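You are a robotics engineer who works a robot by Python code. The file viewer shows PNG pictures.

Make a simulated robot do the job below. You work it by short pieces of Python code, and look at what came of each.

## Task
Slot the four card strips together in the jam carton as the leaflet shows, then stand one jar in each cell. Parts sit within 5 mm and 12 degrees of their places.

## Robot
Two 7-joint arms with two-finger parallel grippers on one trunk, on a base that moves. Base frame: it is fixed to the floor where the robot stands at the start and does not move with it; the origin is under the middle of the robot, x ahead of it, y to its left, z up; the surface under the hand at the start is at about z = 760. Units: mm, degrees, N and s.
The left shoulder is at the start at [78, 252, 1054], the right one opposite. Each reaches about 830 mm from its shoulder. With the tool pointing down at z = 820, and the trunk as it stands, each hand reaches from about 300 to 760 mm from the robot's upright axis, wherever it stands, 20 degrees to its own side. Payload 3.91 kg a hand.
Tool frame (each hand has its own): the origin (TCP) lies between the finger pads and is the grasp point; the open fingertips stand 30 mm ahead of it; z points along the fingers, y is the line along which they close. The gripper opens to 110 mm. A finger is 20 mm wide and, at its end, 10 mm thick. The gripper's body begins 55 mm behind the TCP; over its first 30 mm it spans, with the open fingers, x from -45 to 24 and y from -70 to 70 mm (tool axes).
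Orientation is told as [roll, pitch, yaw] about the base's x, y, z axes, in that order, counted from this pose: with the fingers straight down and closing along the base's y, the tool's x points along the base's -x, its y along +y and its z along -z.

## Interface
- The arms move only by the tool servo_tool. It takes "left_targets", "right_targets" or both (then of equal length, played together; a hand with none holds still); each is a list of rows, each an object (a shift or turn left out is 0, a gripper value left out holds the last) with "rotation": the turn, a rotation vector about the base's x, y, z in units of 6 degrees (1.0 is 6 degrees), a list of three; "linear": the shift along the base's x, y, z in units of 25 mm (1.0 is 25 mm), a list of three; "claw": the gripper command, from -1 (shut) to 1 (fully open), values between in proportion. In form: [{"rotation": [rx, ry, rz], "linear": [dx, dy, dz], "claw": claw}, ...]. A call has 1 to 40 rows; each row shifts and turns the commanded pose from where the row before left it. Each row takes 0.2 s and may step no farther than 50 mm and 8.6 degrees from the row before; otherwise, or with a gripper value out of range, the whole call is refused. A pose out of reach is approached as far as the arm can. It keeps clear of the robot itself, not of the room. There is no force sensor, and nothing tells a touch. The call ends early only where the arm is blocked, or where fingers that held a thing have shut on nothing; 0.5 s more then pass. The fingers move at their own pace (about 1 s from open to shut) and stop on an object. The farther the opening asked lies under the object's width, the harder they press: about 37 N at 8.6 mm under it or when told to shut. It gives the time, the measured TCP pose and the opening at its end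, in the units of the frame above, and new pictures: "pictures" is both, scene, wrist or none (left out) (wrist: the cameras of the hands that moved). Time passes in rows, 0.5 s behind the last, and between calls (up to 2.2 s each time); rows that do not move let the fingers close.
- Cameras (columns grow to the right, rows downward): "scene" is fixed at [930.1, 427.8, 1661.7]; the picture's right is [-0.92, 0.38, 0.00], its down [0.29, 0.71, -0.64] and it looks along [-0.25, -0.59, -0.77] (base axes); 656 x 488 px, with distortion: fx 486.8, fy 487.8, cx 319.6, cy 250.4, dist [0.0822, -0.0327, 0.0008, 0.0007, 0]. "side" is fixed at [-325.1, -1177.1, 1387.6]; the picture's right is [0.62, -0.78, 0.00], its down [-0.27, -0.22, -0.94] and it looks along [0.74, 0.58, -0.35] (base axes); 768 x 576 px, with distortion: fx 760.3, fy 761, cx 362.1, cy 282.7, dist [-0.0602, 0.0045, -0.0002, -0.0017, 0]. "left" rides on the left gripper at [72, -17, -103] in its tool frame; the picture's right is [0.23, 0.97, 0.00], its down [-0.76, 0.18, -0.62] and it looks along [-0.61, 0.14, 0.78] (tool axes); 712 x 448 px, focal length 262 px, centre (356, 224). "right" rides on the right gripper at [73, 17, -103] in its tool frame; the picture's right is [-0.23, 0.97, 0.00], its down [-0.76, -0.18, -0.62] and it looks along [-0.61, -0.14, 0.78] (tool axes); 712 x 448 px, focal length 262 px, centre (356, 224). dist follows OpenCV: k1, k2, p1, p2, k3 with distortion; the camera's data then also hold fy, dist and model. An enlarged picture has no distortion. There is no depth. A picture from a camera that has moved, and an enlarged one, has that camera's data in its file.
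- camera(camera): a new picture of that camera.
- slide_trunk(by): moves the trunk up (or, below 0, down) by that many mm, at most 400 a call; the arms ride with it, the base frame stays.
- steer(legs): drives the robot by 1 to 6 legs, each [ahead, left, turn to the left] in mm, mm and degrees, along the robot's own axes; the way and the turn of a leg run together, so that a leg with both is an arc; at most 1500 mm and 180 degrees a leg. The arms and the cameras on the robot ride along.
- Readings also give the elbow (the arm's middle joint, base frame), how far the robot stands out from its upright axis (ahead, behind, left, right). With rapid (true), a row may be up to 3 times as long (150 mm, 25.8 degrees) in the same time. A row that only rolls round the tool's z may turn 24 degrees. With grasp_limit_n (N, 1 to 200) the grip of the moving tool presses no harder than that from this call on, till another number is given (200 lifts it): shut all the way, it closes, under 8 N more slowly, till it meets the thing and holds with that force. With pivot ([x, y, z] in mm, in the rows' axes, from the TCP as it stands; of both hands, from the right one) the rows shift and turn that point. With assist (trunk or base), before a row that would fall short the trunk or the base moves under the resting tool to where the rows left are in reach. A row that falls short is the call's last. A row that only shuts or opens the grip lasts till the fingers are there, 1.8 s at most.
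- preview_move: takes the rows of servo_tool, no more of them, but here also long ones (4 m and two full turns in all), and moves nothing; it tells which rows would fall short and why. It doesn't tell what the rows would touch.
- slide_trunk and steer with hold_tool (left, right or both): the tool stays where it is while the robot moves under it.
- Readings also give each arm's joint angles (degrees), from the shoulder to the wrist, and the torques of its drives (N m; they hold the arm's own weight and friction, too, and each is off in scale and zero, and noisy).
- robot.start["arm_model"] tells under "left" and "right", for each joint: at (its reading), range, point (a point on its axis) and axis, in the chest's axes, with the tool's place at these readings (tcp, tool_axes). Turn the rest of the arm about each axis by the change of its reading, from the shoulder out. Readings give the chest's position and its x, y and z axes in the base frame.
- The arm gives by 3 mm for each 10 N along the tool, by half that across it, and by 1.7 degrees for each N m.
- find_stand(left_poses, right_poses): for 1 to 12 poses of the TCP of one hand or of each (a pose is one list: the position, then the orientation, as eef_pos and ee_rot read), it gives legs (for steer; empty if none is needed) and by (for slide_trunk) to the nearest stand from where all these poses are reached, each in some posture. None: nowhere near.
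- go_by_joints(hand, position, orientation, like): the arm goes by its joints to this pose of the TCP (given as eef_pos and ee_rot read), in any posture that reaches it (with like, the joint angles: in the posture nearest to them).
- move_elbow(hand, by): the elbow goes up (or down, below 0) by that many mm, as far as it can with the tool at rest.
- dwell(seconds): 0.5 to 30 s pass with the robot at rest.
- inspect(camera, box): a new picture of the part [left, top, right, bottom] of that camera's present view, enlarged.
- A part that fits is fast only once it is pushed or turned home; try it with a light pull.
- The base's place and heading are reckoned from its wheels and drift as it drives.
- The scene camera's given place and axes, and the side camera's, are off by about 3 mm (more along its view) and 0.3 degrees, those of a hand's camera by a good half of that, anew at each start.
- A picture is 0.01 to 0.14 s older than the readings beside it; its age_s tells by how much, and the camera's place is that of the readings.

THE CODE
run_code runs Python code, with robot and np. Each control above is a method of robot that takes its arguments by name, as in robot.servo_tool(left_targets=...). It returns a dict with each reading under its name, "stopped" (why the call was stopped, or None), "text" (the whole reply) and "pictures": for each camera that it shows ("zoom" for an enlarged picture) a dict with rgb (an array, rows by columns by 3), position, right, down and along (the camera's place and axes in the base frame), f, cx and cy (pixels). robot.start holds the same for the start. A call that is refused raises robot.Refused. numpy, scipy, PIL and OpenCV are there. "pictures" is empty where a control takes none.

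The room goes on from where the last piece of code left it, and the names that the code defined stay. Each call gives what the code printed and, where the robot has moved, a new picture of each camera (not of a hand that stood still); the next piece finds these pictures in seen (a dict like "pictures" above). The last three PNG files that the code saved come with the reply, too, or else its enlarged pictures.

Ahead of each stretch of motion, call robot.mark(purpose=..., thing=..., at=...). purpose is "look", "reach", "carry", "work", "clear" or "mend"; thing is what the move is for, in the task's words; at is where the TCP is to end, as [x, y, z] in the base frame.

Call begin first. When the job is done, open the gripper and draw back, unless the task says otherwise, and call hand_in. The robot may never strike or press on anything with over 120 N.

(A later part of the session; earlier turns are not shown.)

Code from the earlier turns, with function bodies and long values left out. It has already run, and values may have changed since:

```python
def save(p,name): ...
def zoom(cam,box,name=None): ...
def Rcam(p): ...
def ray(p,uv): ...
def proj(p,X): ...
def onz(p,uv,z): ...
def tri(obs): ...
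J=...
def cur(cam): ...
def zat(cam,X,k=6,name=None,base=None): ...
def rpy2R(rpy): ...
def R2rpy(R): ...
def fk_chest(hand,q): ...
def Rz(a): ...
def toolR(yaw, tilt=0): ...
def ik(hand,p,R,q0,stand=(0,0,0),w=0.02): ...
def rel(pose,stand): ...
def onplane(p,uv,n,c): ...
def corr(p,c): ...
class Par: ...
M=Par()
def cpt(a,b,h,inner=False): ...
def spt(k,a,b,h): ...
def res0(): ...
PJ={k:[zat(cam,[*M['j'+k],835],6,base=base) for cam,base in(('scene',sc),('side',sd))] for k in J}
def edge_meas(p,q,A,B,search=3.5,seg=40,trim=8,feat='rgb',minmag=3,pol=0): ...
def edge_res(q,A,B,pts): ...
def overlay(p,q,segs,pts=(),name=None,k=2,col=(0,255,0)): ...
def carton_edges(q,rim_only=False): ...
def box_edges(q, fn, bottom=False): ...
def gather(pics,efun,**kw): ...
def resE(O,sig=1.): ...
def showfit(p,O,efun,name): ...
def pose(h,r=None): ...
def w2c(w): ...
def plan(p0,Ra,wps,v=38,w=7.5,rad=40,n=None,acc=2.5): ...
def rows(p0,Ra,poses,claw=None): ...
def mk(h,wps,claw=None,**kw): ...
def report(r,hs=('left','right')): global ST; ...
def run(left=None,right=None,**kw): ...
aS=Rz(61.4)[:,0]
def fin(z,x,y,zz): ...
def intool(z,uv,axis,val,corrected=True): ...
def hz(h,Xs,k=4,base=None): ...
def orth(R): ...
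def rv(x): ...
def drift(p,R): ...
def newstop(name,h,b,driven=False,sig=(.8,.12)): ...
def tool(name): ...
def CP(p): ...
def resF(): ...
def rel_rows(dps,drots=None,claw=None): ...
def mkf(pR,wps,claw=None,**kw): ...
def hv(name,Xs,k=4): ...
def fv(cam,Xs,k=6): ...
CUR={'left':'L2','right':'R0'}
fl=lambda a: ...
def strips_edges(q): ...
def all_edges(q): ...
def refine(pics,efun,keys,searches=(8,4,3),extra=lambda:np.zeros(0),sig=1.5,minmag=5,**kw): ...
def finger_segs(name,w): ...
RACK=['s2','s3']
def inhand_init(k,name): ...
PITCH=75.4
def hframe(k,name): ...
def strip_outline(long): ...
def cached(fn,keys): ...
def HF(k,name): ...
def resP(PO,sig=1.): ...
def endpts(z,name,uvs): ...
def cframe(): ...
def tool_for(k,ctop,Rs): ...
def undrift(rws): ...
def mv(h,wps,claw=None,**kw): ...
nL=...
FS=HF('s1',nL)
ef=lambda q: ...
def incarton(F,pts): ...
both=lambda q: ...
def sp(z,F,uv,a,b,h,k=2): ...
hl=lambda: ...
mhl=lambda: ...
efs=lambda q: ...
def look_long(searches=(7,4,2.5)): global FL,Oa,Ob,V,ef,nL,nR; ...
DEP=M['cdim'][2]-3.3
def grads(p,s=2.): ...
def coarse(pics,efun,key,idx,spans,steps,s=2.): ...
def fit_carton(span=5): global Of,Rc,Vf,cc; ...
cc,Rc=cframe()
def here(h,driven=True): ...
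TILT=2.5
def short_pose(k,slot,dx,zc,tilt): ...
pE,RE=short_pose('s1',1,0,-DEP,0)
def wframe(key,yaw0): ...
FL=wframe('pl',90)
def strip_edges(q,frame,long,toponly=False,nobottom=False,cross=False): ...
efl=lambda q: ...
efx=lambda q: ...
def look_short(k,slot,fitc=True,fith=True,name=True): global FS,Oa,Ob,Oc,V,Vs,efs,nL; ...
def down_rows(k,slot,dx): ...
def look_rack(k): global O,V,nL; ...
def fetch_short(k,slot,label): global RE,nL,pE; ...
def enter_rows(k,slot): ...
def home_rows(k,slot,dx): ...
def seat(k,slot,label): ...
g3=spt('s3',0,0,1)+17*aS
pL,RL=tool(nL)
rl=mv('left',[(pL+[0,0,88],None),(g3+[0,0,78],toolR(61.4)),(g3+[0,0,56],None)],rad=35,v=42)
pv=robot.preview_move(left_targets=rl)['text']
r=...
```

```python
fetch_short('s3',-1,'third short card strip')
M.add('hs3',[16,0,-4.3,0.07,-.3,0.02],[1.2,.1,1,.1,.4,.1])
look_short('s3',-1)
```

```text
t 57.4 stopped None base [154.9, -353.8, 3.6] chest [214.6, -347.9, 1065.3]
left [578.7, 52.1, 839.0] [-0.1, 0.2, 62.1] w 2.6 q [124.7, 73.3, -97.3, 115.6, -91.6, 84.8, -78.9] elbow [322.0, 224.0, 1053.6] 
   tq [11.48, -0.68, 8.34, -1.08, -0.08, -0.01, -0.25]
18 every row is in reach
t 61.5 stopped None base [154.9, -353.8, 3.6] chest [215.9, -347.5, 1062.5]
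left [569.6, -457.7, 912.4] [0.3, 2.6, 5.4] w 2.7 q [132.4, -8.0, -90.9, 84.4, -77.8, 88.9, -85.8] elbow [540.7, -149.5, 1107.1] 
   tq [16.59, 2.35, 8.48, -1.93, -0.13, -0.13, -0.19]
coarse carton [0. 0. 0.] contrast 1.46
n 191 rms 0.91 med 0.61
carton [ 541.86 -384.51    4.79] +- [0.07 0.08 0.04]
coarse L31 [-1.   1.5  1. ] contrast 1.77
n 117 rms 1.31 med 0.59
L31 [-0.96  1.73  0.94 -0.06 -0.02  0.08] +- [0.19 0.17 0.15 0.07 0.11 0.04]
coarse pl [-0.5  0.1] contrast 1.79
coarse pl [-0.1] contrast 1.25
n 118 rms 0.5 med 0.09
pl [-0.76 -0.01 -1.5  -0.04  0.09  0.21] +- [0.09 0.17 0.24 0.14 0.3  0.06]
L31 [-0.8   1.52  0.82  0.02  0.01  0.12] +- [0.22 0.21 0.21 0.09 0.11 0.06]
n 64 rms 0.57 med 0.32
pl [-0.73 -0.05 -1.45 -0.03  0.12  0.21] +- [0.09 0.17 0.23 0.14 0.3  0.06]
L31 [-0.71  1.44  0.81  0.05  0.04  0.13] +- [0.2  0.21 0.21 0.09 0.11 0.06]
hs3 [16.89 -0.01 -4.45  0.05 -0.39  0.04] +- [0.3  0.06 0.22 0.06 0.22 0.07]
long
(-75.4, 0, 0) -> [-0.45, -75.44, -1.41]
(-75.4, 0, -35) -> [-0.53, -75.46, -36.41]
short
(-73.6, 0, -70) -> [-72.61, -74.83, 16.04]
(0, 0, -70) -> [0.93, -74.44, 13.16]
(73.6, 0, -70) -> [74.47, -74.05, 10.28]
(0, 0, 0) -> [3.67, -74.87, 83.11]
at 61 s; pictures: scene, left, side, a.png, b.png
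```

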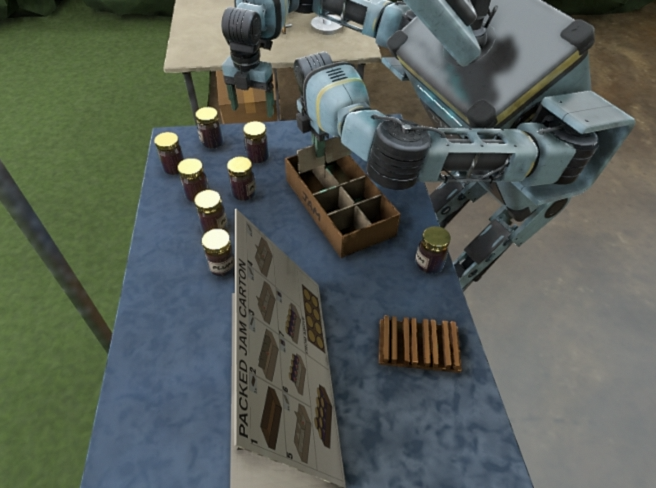

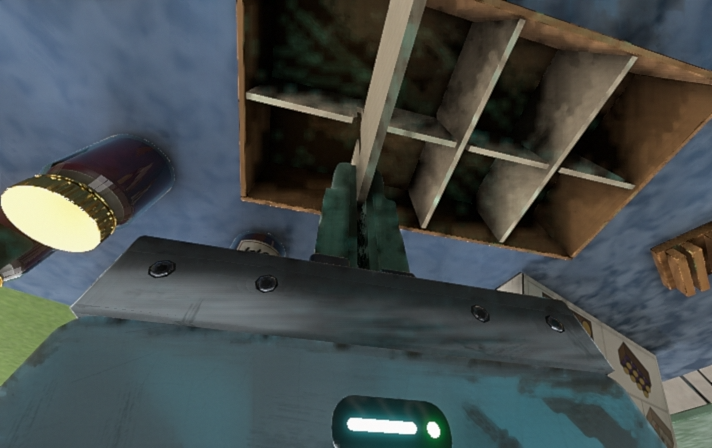

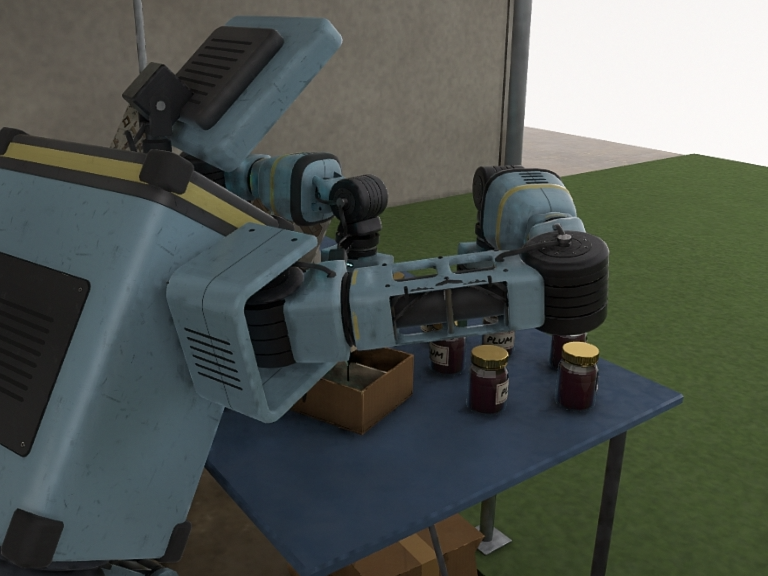

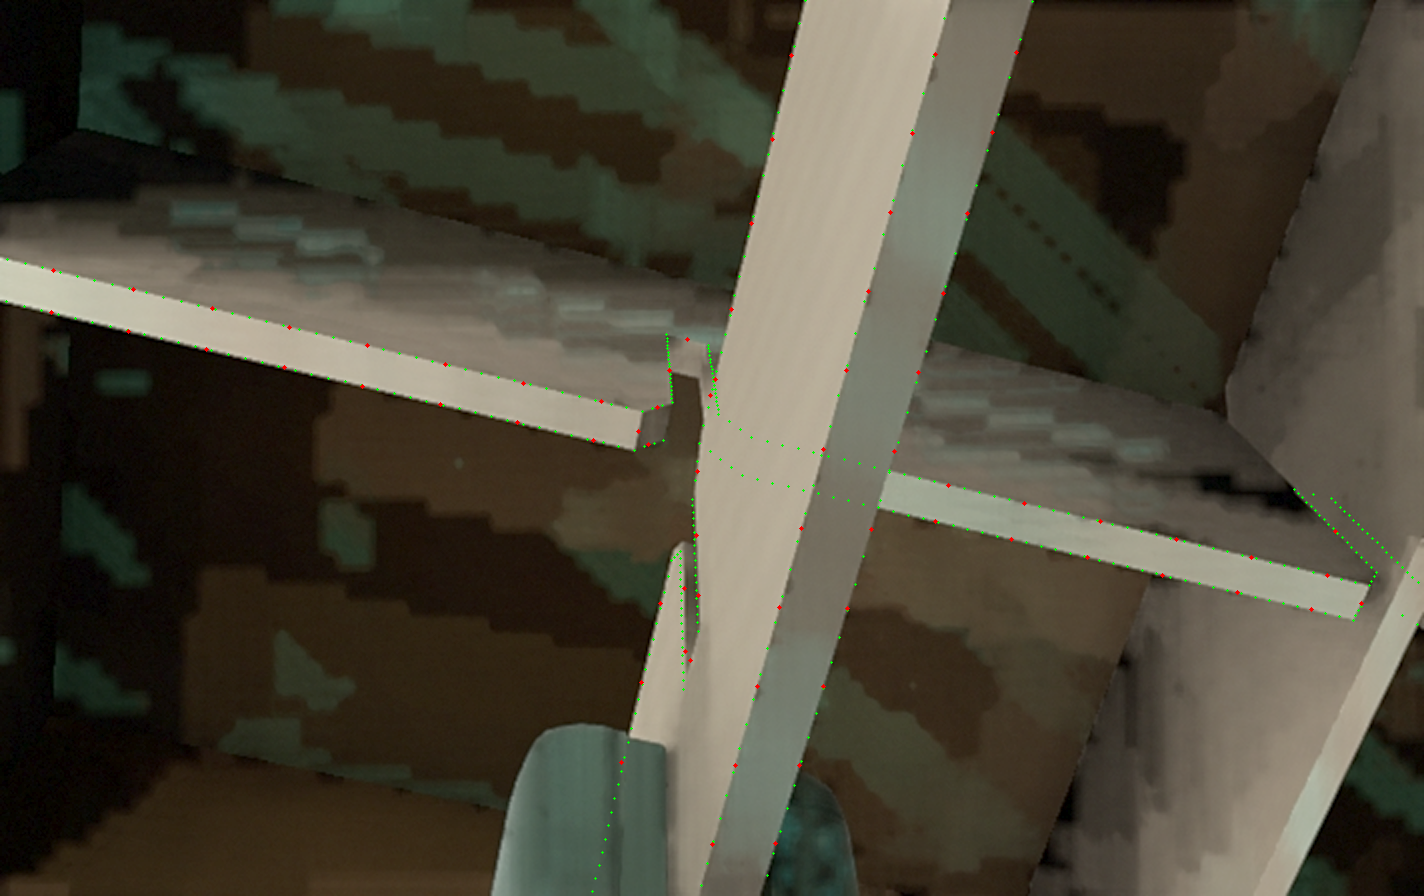

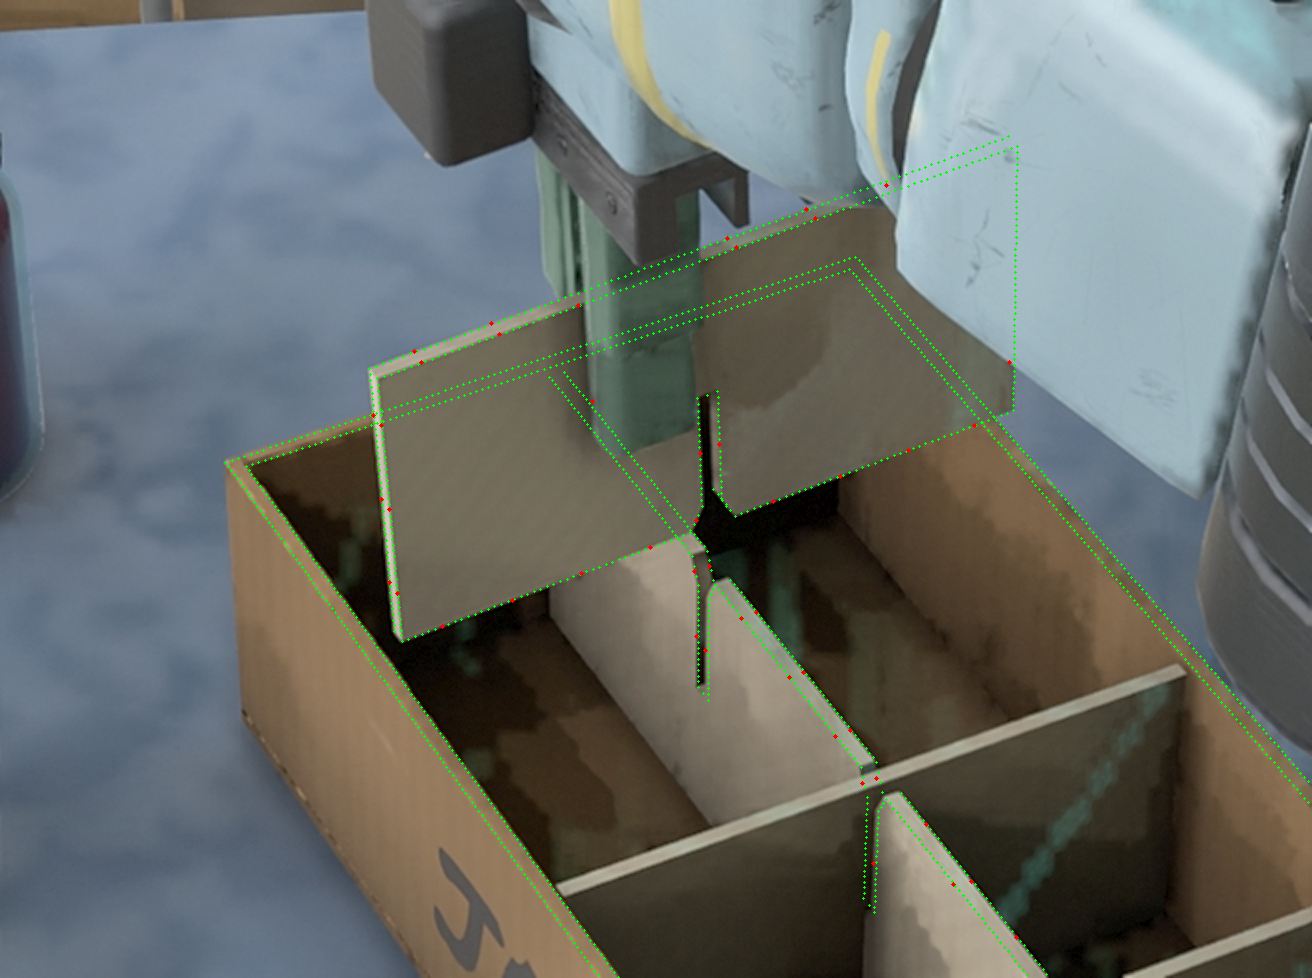

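```python
seat('s3',-1,'third short card strip')
```

```text
t 62.9 stopped None base [154.9, -353.8, 3.6] chest [215.9, -347.6, 1062.5]
left [569.7, -458.4, 894.3] [-0.4, 2.4, 4.8] w 2.7 q [130.5, -7.8, -92.3, 85.3, -79.8, 86.7, -85.9] elbow [544.6, -149.2, 1094.2] 
   tq [15.88, 1.02, 8.6, -1.93, -0.15, -0.1, -0.2]
coarse carton [0. 0. 0.] contrast 1.43
n 216 rms 0.89 med 0.68
carton [ 541.98 -384.55    4.86] +- [0.07 0.08 0.04]
coarse L32 [1.2 1.  0. ] contrast 1.74
n 111 rms 1.3 med 0.72
L32 [ 1.07  1.01 -0.01  0.03 -0.04  0.03] +- [0.16 0.16 0.15 0.07 0.11 0.05]
coarse pl [-0.2 -0. ] contrast 1.86
coarse pl [0.] contrast 1.13
n 118 rms 0.56 med 0.07
pl [-0.83 -0.   -1.63 -0.05  0.05  0.13] +- [0.09 0.18 0.22 0.13 0.4  0.06]
L32 [ 1.17  0.92 -0.1   0.06 -0.01  0.05] +- [0.19 0.19 0.2  0.09 0.11 0.06]
n 60 rms 0.64 med 0.27
pl [-0.81 -0.03 -1.57 -0.04  0.08  0.13] +- [0.09 0.18 0.22 0.13 0.4  0.06]
L32 [ 1.24  0.87 -0.09  0.08  0.01  0.06] +- [0.16 0.18 0.18 0.08 0.1  0.06]
hs3 [16.91 -0.02 -4.48  0.02 -0.37  0.07] +- [0.16 0.06 0.15 0.06 0.17 0.07]
long
(-75.4, 0, 0) -> [-0.63, -75.43, -1.52]
(-75.4, 0, -35) -> [-0.68, -75.46, -36.52]
short
(-73.6, 0, -70) -> [-72.6, -75.51, -4.45]
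(0, 0, -70) -> [0.95, -75.89, -7.03]
(73.6, 0, -70) -> [74.51, -76.26, -9.6]
(0, 0, 0) -> [3.4, -75.54, 62.93]
t 65.0 stopped None base [154.9, -353.8, 3.6] chest [215.6, -347.4, 1062.6]
left [565.4, -460.4, 829.4] [-0.2, 0.2, 5.4] w 2.7 q [125.7, -8.6, -98.2, 87.1, -86.6, 81.4, -82.7] elbow [543.7, -155.0, 1063.0] 
   tq [14.12, -0.24, 6.76, -2.0, -0.24, -0.18, -0.28]
coarse carton [-1.5 -0.5 -0.5] contrast 1.47
n 174 rms 0.95 med 0.66
carton [ 540.67 -384.93    4.48] +- [0.08 0.08 0.05]
coarse L33 [-3.  2.  3.] contrast 1.36
n 40 rms 1.26 med 0.3
L33 [-3.    1.98  2.89 -0.04 -0.03  0.11] +- [0.1  0.15 0.16 0.09 0.1  0.08]
coarse pl [-1.   0.1] contrast 1.51
coarse pl [1.] contrast 1.08
n 119 rms 0.58 med 0.36
pl [-1.14  1.14 -2.64 -0.1   0.15  0.22] +- [0.13 0.22 0.24 0.12 0.4  0.08]
L33 [-2.92  1.94  2.92  0.03  0.04  0.08] +- [0.13 0.18 0.22 0.1  0.11 0.09]
n 32 rms 0.73 med 0.28
pl [-1.17  1.13 -2.7  -0.11  0.14  0.22] +- [0.13 0.22 0.24 0.12 0.4  0.08]
L33 [-2.94  1.93  2.87  0.02  0.04  0.08] +- [0.13 0.18 0.22 0.1  0.11 0.09]
hs3 [16.97  0.02 -4.31 -0.   -0.36  0.05] +- [0.18 0.05 0.16 0.09 0.22 0.08]
long
(-75.4, 0, 0) -> [-0.88, -74.26, -2.56]
(-75.4, 0, -35) -> [-0.96, -74.33, -37.56]
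short
(-73.6, 0, -70) -> [-74.73, -75.86, -70.09]
(0, 0, -70) -> [-1.14, -75.03, -69.82]
(73.6, 0, -70) -> [72.46, -74.21, -69.54]
(0, 0, 0) -> [-1.4, -74.9, 0.18]
at 65 s; pictures: scene, left, side, a.png, b.png
```

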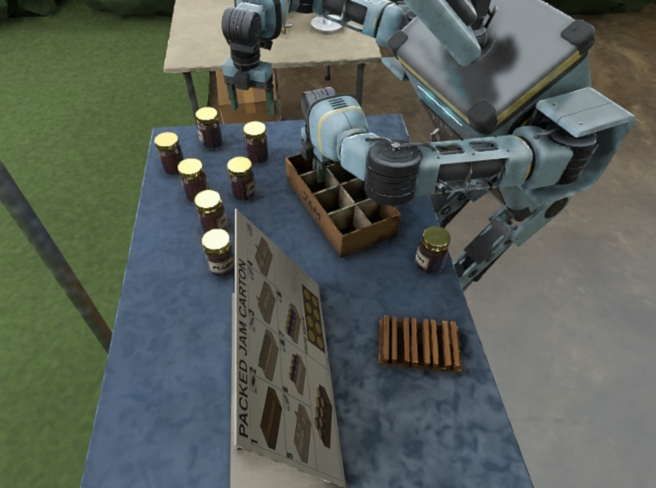

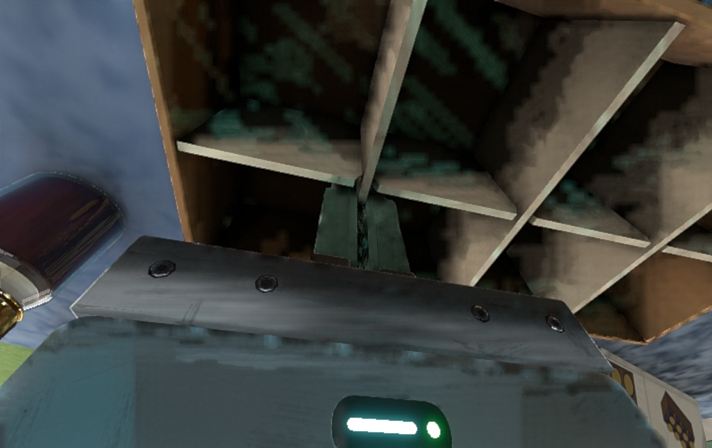

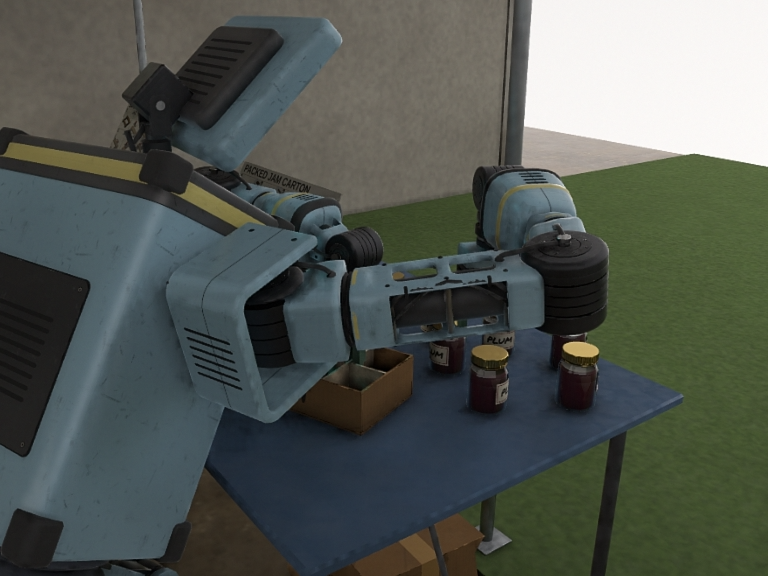

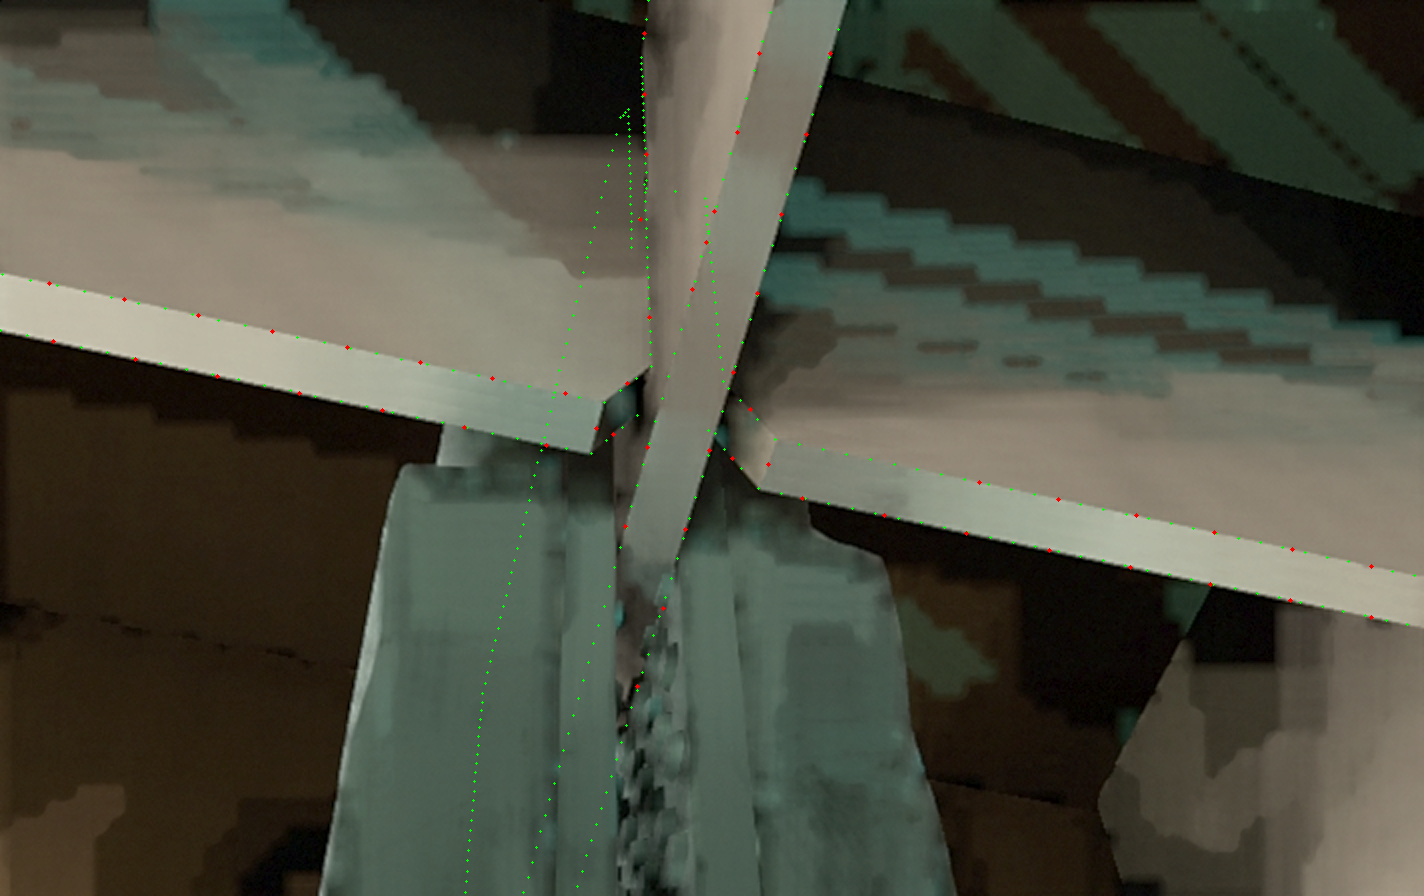

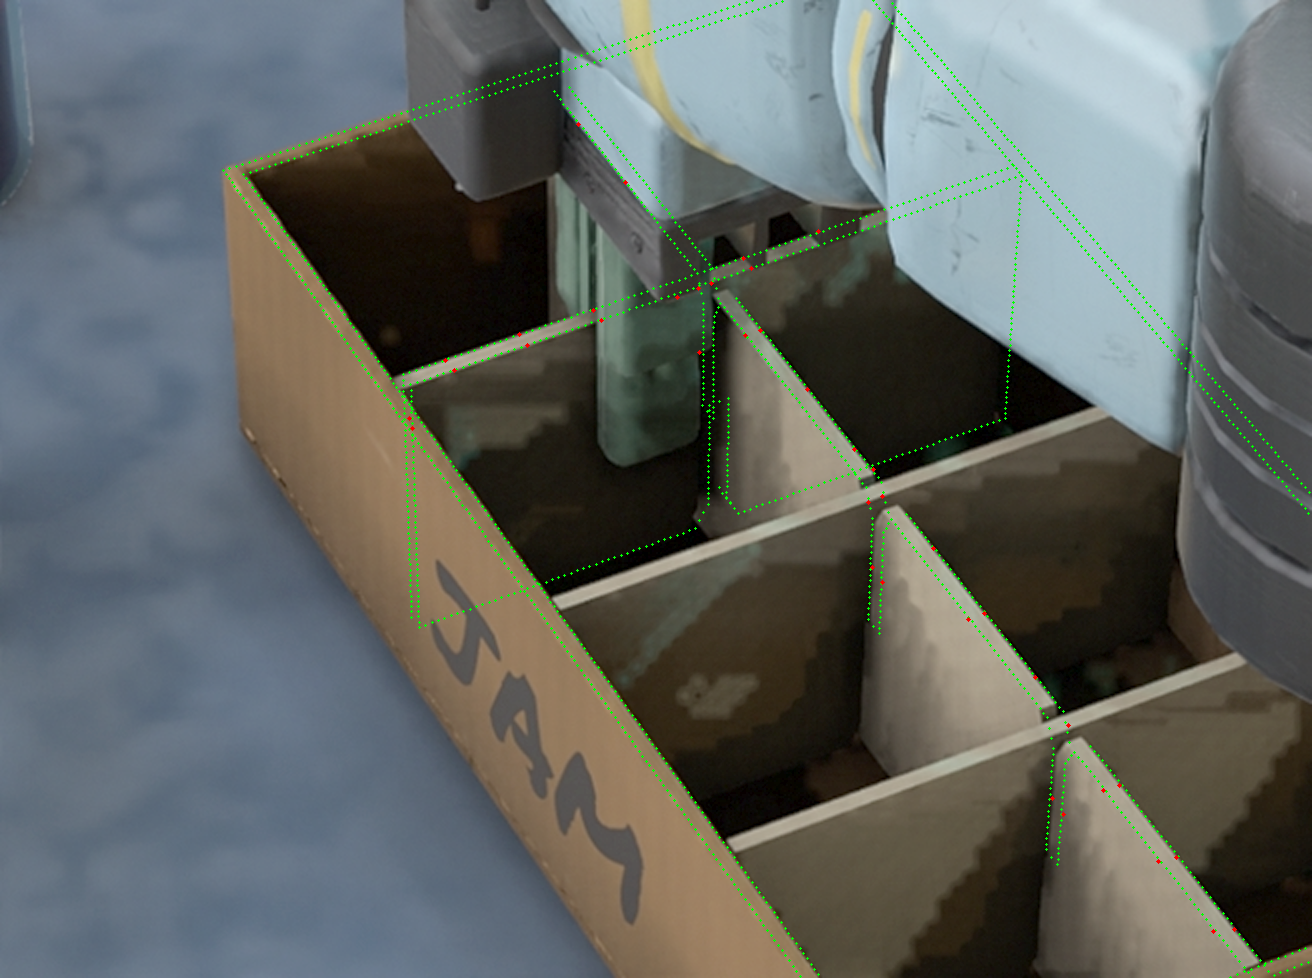

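```python
JT=lambda:M['table'][0]+M['jh'][0]
def circ(c,R,r,th): return c+(R@np.array([r*np.cos(th),r*np.sin(th),0*th])).T
def circle_meas(p,q,c,R,r,search,N=48,minmag=5):
    th=np.arange(N)*2*np.pi/N; out=[]
    for t in th:
        A,B=circ(c,R,r*1.001,np.array([t-.075,t+.075]))
        a,b=proj(q,A),proj(q,B); L=np.linalg.norm(b-a)
        if L<10: m=(A+B)/2; A,B=m+(A-m)*10/L,m+(B-m)*10/L
        pts=edge_meas(p,q,A,B,search=search,seg=500,trim=0,minmag=minmag)
        if pts: out.append(pts[0])
    return np.array(out)
def circle_res(q,c,R,r,pts):
    d=np.c_[(pts[:,0]-q['cx'])/q['f'],(pts[:,1]-q['cy'])/q['f'],np.ones(len(pts))]@np.array([q['right'],q['down'],q['along']])
    o=q['position']; X=o+d*(((c-o)@R[:,2])/(d@R[:,2]))[:,None]; return np.linalg.norm(X-c,axis=1)-r
def circ_segs(c,R,r,N=40):
    P=circ(c,R,r,np.linspace(0,2*np.pi,N+1)); return list(zip(P[:-1],P[1:]))
I3=np.eye(3); M.add('rl',29.5)
def lid_edges(fr): return lambda q:[(lambda t=t:tuple(circ(*fr(),M['rl'][0],np.array([t-.1,t+.1])))) for t in np.arange(0,6.28,.157)]
def fit_lid(pics,fr,keys,searches=(8,4),extra=lambda:np.zeros(0),show=True):
    for s in searches:
        O=[(p,circle_meas(p,CP(p),*fr(),M['rl'][0],s)) for p in pics]; O=[o for o in O if len(o[1])]
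        f=lambda:np.concatenate([circle_res(CP(p),*fr(),M['rl'][0],pts) for p,pts in O])
        M.fit(keys,lambda:np.r_[f()/.4,extra()])
    if show: print('lid n',len(f()),'med',np.median(np.abs(f())).round(2),end=' '); M.show(keys)
    return O
def JF(k): return lambda:(np.r_[M['j'+k],JT()],I3)
M.fit(['j'+k for k in 'ABCDEFG']+['jh'],lambda:np.concatenate([proj(CP(p),np.r_[M['j'+k],JT()])-uv-.5 for k in 'ABCDEFG' for p,uv in J[k]]))
fit_lid(PJ['E'],JF('E'),['jE','rl','jh'])
for k in 'ABCDEFGH':
    old=M['j'+k].copy(); z=fv('scene',[np.r_[M['j'+k],840]]); fit_lid(z,JF(k),['j'+k]); print('   moved',M['j'+k]-old)
z=PJ['E'][1]; q=CP(z); c=np.r_[M['jE'],JT()]
def jar_segs(c,R,rb=34): return circ_segs(c,R,M['rl'][0])+circ_segs(c-14*R[:,2],R,30)+circ_segs(c-32*R[:,2],R,rb)+circ_segs(c-97*R[:,2],R,rb)
overlay(z,q,jar_segs(c,I3),name='a.png')
nn=(c-q['position'])*[1,1,0]; nn/=np.linalg.norm(nn); sx=np.cross(nn,[0,0,1])
for uv in[(274,240),(497,235),(281,285),(480,292),(258,325),(503,335),(247,500),(490,520)]:
    X=onplane(q,uv,nn,nn@c); print(uv,round((X-c)@sx,1),round(X[2]-c[2],1))
nR=here('right'); zE=hv(nR,[c+[0,0,-15]],3)[0]; overlay(zE,CP(zE),jar_segs(c,I3),name='b.png');
```

```text
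lid n 96 med 0.21 jE [ 674.45 -651.2 ] +- [0.07 0.06]
rl [29.13] +- [0.05]
jh [99.78] +- [0.04]
lid n 48 med 0.12 jA [ 872.21 -306.14] +- [0.09 0.08]
   moved [-0.  -0.3]
lid n 48 med 0.08 jB [ 857.99 -434.81] +- [0.09 0.08]
   moved [ 0.2 -0.9]
lid n 48 med 0.09 jC [ 754.68 -524.17] +- [0.09 0.08]
   moved [0.  0.2]
lid n 48 med 0.14 jD [ 869.25 -564.06] +- [0.09 0.09]
   moved [ 0.  -0.7]
lid n 48 med 0.14 jE [ 674.57 -651.17] +- [0.09 0.09]
   moved [0.1 0. ]
lid n 48 med 0.14 jF [ 901.84 -691.82] +- [0.09 0.09]
   moved [ 0.8 -0.4]
lid n 48 med 0.23 jG [ 777.11 -763.42] +- [0.09 0.09]
   moved [1.  0.1]
lid n 48 med 0.16 jH [ 424.25 -129.84] +- [0.09 0.09]
   moved [2.  3.3]
(274, 240) -30.0 -11.3
(497, 235) 29.5 -4.4
(281, 285) -27.4 -24.7
(480, 292) 26.1 -21.8
(258, 325) -33.0 -37.4
(503, 335) 33.1 -34.1
(247, 500) -33.3 -91.9
(490, 520) 33.4 -91.2
at 65 s; pictures: a.png, b.png
```

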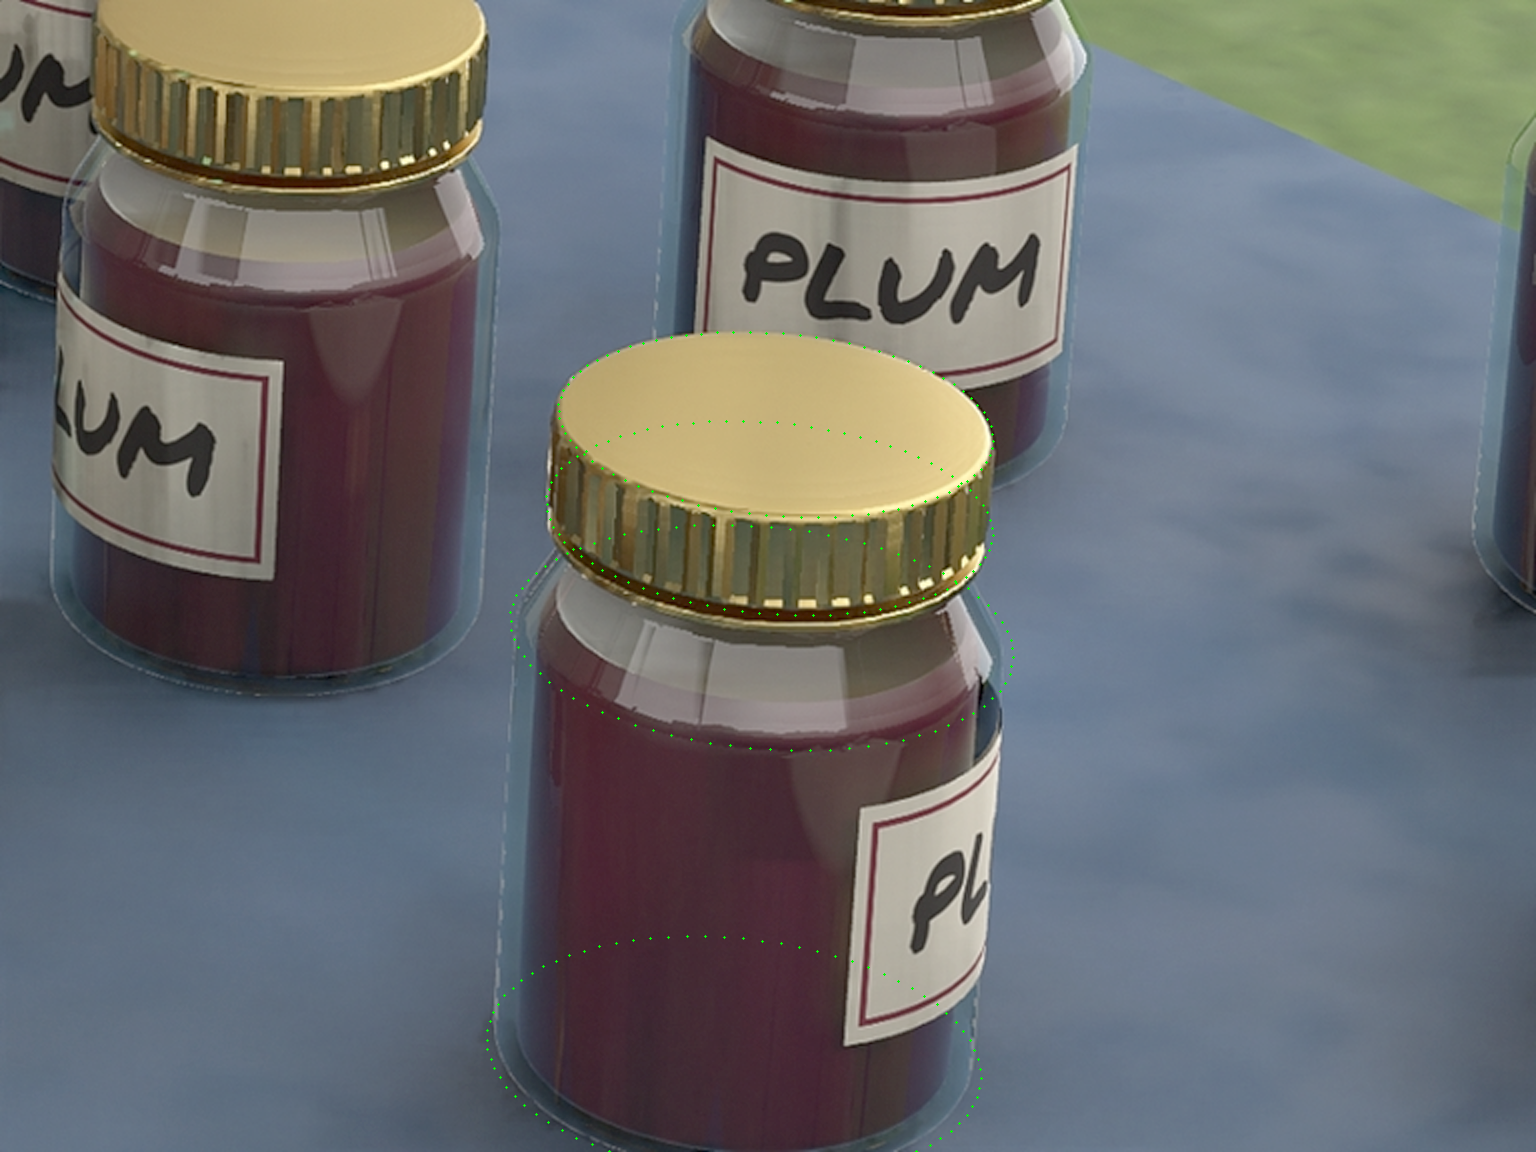

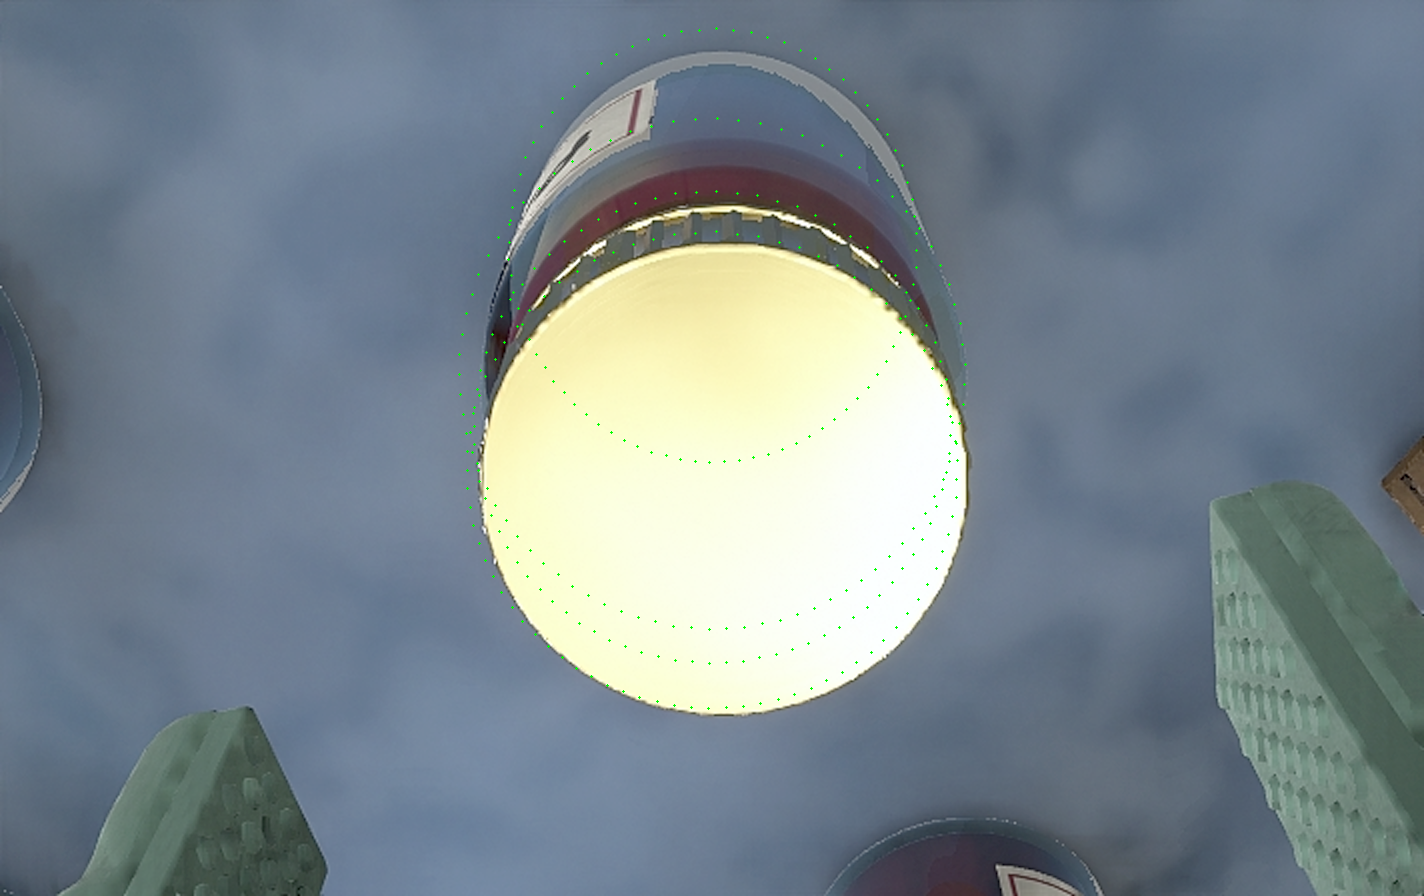

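```python
def jar_off(tilt):
    """lid top centre and jar axes in the tool frame"""
    t=np.radians(abs(tilt)); d=min(11.5,(12.5-10*np.sin(t))/np.cos(t)); Rj=toolR(0,tilt).T
    return np.array([0,0,30-d])+8*Rj[:,2],Rj
def jar_tool(c,yaw,tilt,off=None):
    R=toolR(yaw,tilt); o=jar_off(tilt)[0] if off is None else off; return np.array(c)-R@o,R
pG,RG=jar_tool(np.r_[M['jH'],JT()],0,-20); pL,RL=tool(nL); print(pG)
rl=mv('left',[(pL+[0,0,92],None),(pG+[25,-45,68],RG),(pG+[0,0,45],None)],rad=32,v=42); rl[5]['claw']=w2c(86)
pv=robot.preview_move(left_targets=rl+rel_rows([[0,0,-45],[0,0,100]]))['text']; print(len(rl),pv)
if 'every row' in pv:
    robot.mark(purpose='clear',thing='third short card strip',at=fl(pL+[0,0,85]))
    r=run(left=[{'claw':w2c(22)}])
    assert r['left_gripper_width']>18
    robot.mark(purpose='reach',thing='jar by the rack',at=fl(pG))
    r=run(left=rl)
```

```text
[ 431.2 -129.8  871.3]
13 every row is in reach
t 65.6 stopped None base [155.0, -353.8, 3.6] chest [216.0, -347.6, 1062.5]
left [565.3, -459.9, 826.4] [-0.2, 0.2, 5.5] w 21.6 q [125.5, -8.7, -98.4, 87.1, -86.7, 81.2, -82.7] elbow [545.5, -155.0, 1061.3] 
   tq [15.95, 0.27, 8.08, -1.1, -0.16, -0.09, -0.2]
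t 68.7 stopped None base [154.9, -353.8, 3.6] chest [216.2, -347.4, 1060.7]
left [432.5, -132.2, 913.2] [0.1, 20.1, 0.3] w 85.7 q [128.1, 53.1, -86.3, 138.2, -62.1, 95.6, -96.3] elbow [421.7, 165.9, 1067.3] 
   tq [12.18, -0.47, 6.61, -1.7, 0.29, 0.12, -0.18]
at 69 s; pictures: scene, left, side
```

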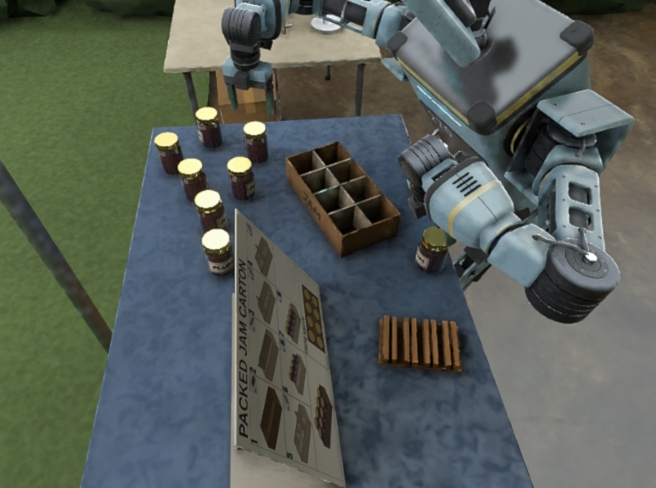

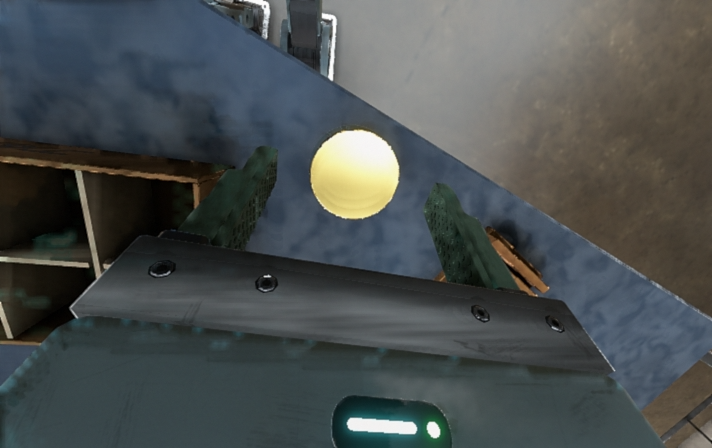

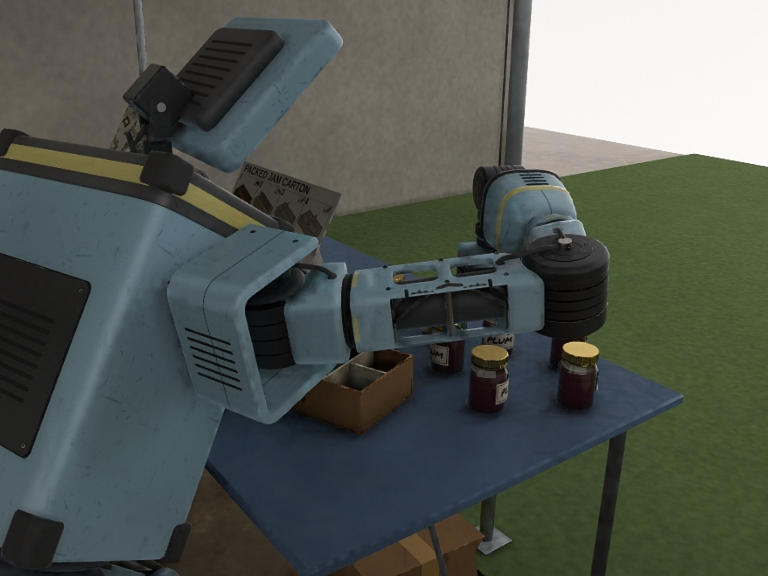

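```python
fit_carton()
M.add('pl',[-.5,0,-1.4,0,0,0],[1.5,1,2,.5,1,.5])
FG={}
for i,s in enumerate((1,0,-1)):
    M.add('p%d'%i,[0,s*PITCH,-1.4,0,0,0],[.7,1.5,2,1,.5,1.5]); FG[i]=wframe('p%d'%i,0)
def grid_edges(q): return strip_edges(q,FL,True,toponly=True)+sum([strip_edges(q,FG[i],False,toponly=True) for i in range(3)],[])
def cg_edges(q): return carton_edges(q,True)+grid_edges(q)
nL=here('left'); nR=here('right')
Vs=fv('scene',[cc+Rc@[0,-70,-15],cc+Rc@[0,70,-15]])+fv('side',[cc+Rc@[0,-100,-10]])
Vh=hv(nR,[cc+Rc@[0,-120,0],cc+Rc@[50,-40,0]],3)+hv(nL,[cc+Rc@[-30,60,0],cc+Rc@[-50,130,0]],3)
coarse(Vh[:2],carton_edges,nR,(0,1,2),(5,5,3),(.25,.25,1)); coarse(Vh[2:],cg_edges,nL,(0,1,2),(5,5,3),(.25,.25,1))
Oa=refine(Vh,carton_edges,[nR,nL],searches=(3,))
GK=['pl','p0','p1','p2']
refine(Vs,grid_edges,GK,searches=(4,2.5),trim=3)
Ob=refine(Vs+Vh,grid_edges,GK+[nR,nL],searches=(5,2.5),trim=3,extra=lambda:resE(Oa,3))
for i in range(3): incarton(FG[i],[(-73,0,0),(73,0,0)])
z=fv('scene',[cc+[0,0,-20]],4)[0]; save(z,'a.png'); showfit(Vs[2],Ob,grid_edges,'b.png')
def look_jar(h,k,name='c.png'):
    n=here(h); c=np.r_[M['j'+k],JT()]; V=hv(n,[c],2.6)
    coarse(V,lid_edges(JF(k)),n,(0,1,2),(8,8,4),(.5,.5,1))
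    O=fit_lid(V,JF(k),[n],searches=(5,3))
    overlay(V[0],CP(V[0]),circ_segs(c,I3,M['rl'][0]),O[0][1],name=name,k=1)
    p,R=tool(n); print('tool',p,R2rpy(R)); return n
nL=look_jar('left','H')
```

```text
coarse carton [0. 0. 0.] contrast 1.47
n 221 rms 0.8 med 0.57
carton [ 540.72 -384.84    4.48] +- [0.07 0.08 0.04]
coarse R36 [-0.8 -0.5 -2. ] contrast 1.55
coarse L35 [-0.8  2.5  1. ] contrast 2.12
n 159 rms 0.79 med 0.52
R36 [-0.43 -1.13 -0.14 -0.19  0.02  0.11] +- [0.31 0.33 0.59 0.06 0.1  0.05]
L35 [-0.46  1.26 -0.97  0.08 -0.18  0.02] +- [0.37 0.52 1.   0.11 0.08 0.07]
n 149 rms 0.25 med 0.13
pl [-0.45 -0.   -1.64  0.    0.03  0.18] +- [0.3  1.   0.53 0.26 0.97 0.16]
p0 [-0.   75.33 -1.26 -0.09 -0.   -0.05] +- [0.7  1.13 1.32 0.98 0.48 0.45]
p1 [ 0.    0.03 -0.15 -0.09  0.02 -0.  ] +- [0.7  0.31 0.33 0.98 0.48 0.49]
p2 [  0.   -76.48  -1.42  -0.05  -0.01   0.46] +- [0.7  0.14 0.12 0.96 0.17 0.2 ]
n 327 rms 0.46 med 0.13
pl [-0.44 -0.34 -1.63  0.01 -0.24  0.16] +- [0.1  0.29 0.15 0.08 0.94 0.05]
p0 [-0.67 75.21 -1.45 -0.35 -0.14  0.07] +- [0.27 0.19 0.21 0.88 0.23 0.21]
p1 [ 0.    0.17  0.   -0.42  0.04 -0.02] +- [0.7  0.14 0.13 0.97 0.19 0.21]
p2 [  0.   -76.42  -1.36   0.02  -0.11   0.57] +- [0.7  0.12 0.11 0.9  0.14 0.16]
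R36 [-0.5  -1.02 -0.66 -0.13  0.01  0.09] +- [0.34 0.34 0.56 0.07 0.1  0.06]
L35 [-0.71  1.78  0.11 -0.03 -0.12  0.03] +- [0.31 0.39 0.64 0.1  0.09 0.07]
(-73, 0, 0) -> [-73.67, 75.13, -1.63]
(73, 0, 0) -> [72.33, 75.29, -1.28]
(-73, 0, 0) -> [-73.0, 0.2, 0.05]
(73, 0, 0) -> [73.0, 0.14, -0.05]
(-73, 0, 0) -> [-72.99, -77.15, -1.5]
(73, 0, 0) -> [73.0, -75.69, -1.22]
coarse L37 [0. 2. 2.] contrast 4.85
lid n 48 med 0.11 L37 [ 0.11  2.04  2.2   0.03 -0.01 -0.  ] +- [0.16 0.16 0.35 0.12 0.12 0.12]
tool [ 433.7 -131.8  915.1] [ 0.2 20.1 -0. ]
at 69 s; pictures: a.png, b.png, c.png
```

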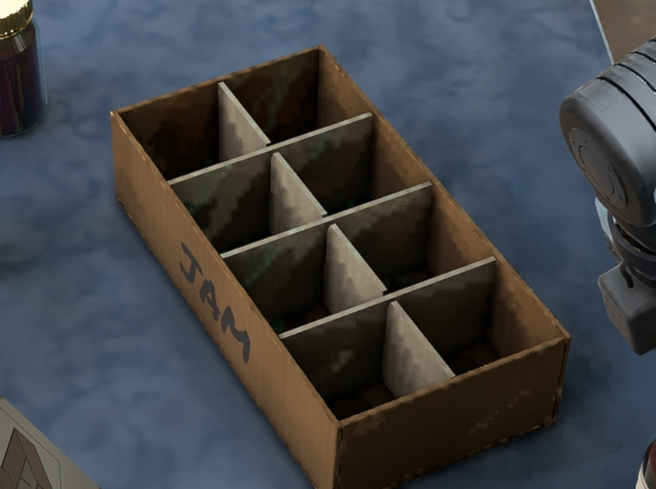

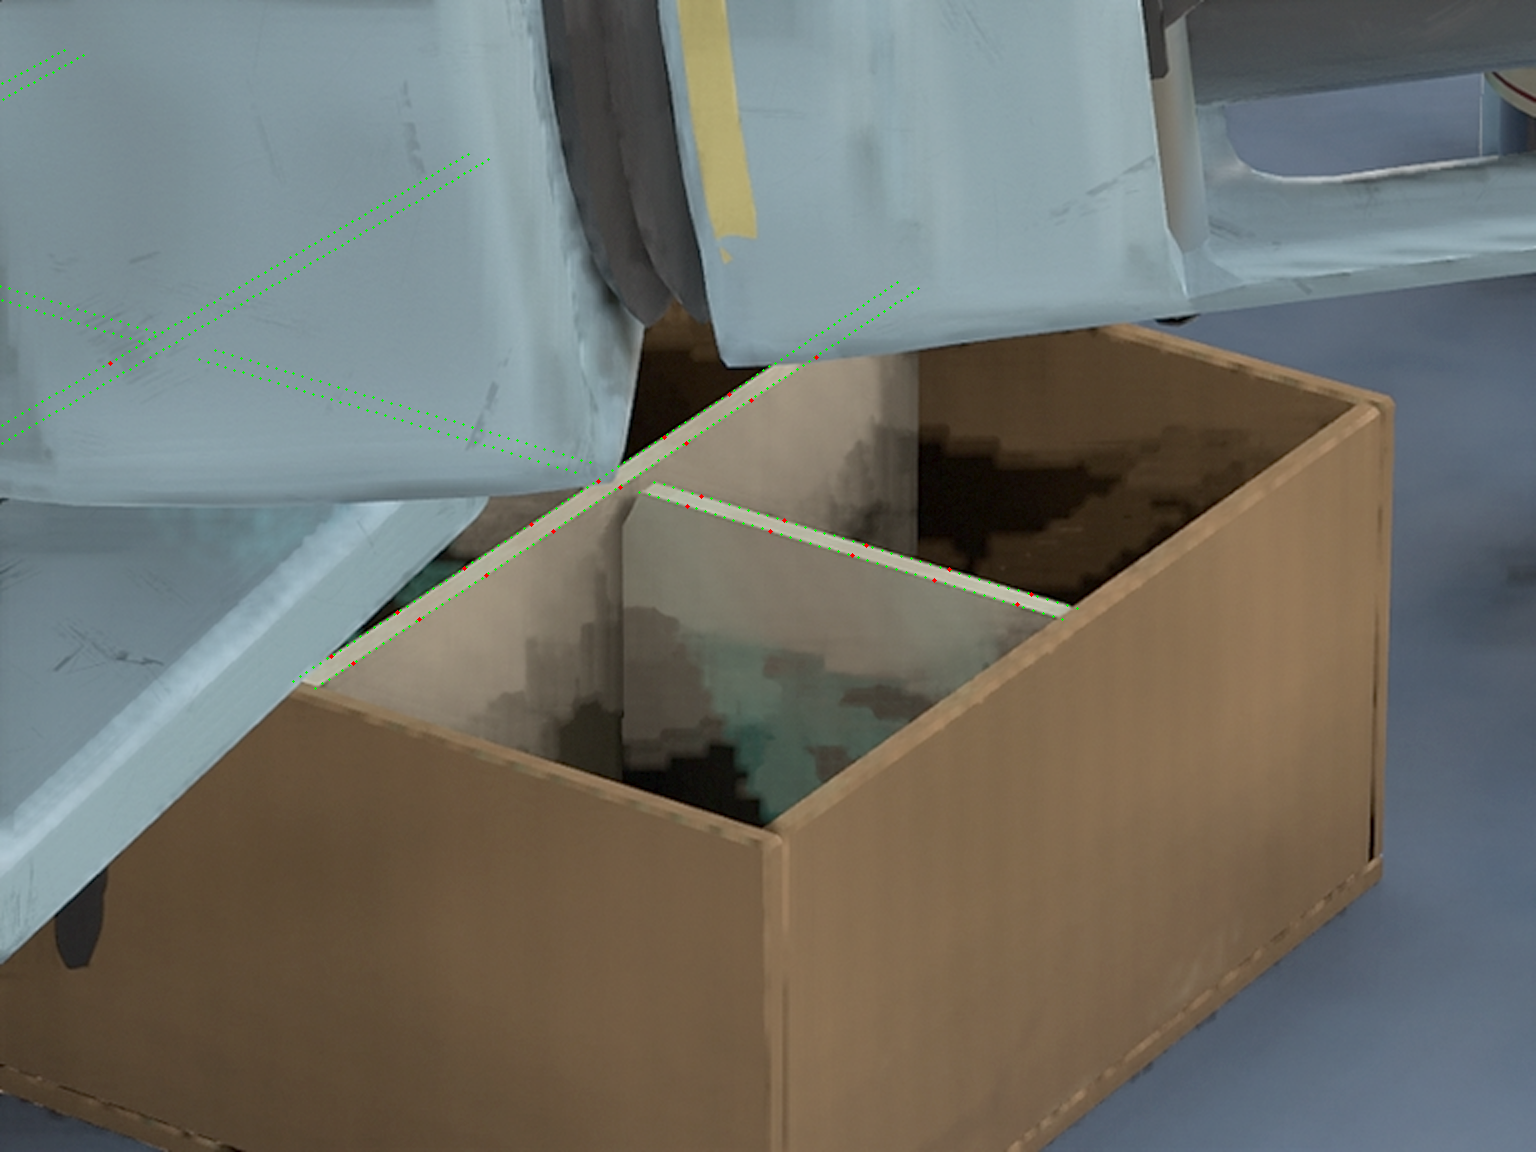

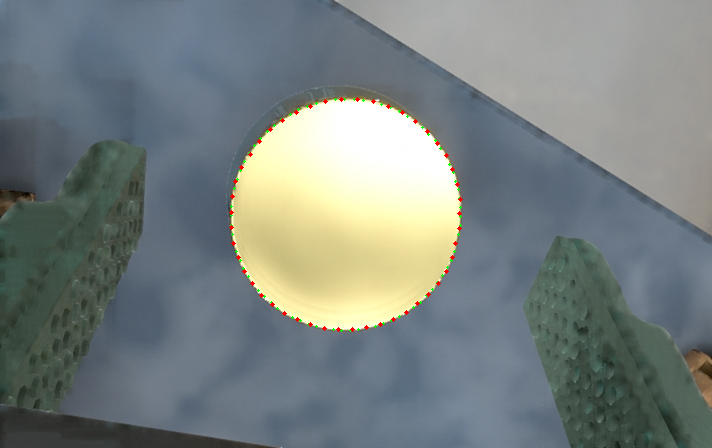

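```python
z=fv('scene',[cc+Rc@[0,0,-5]],9)[0]; save(z,'a.png')
z=hv('L35',[cc+Rc@[0,20,-5]],4)[0]; save(z,'b.png')
z=hv(nR,[cc+Rc@[10,-20,-5]],6)[0]; save(z,'c.png')
```

```text
at 69 s; pictures: a.png, b.png, c.png
```

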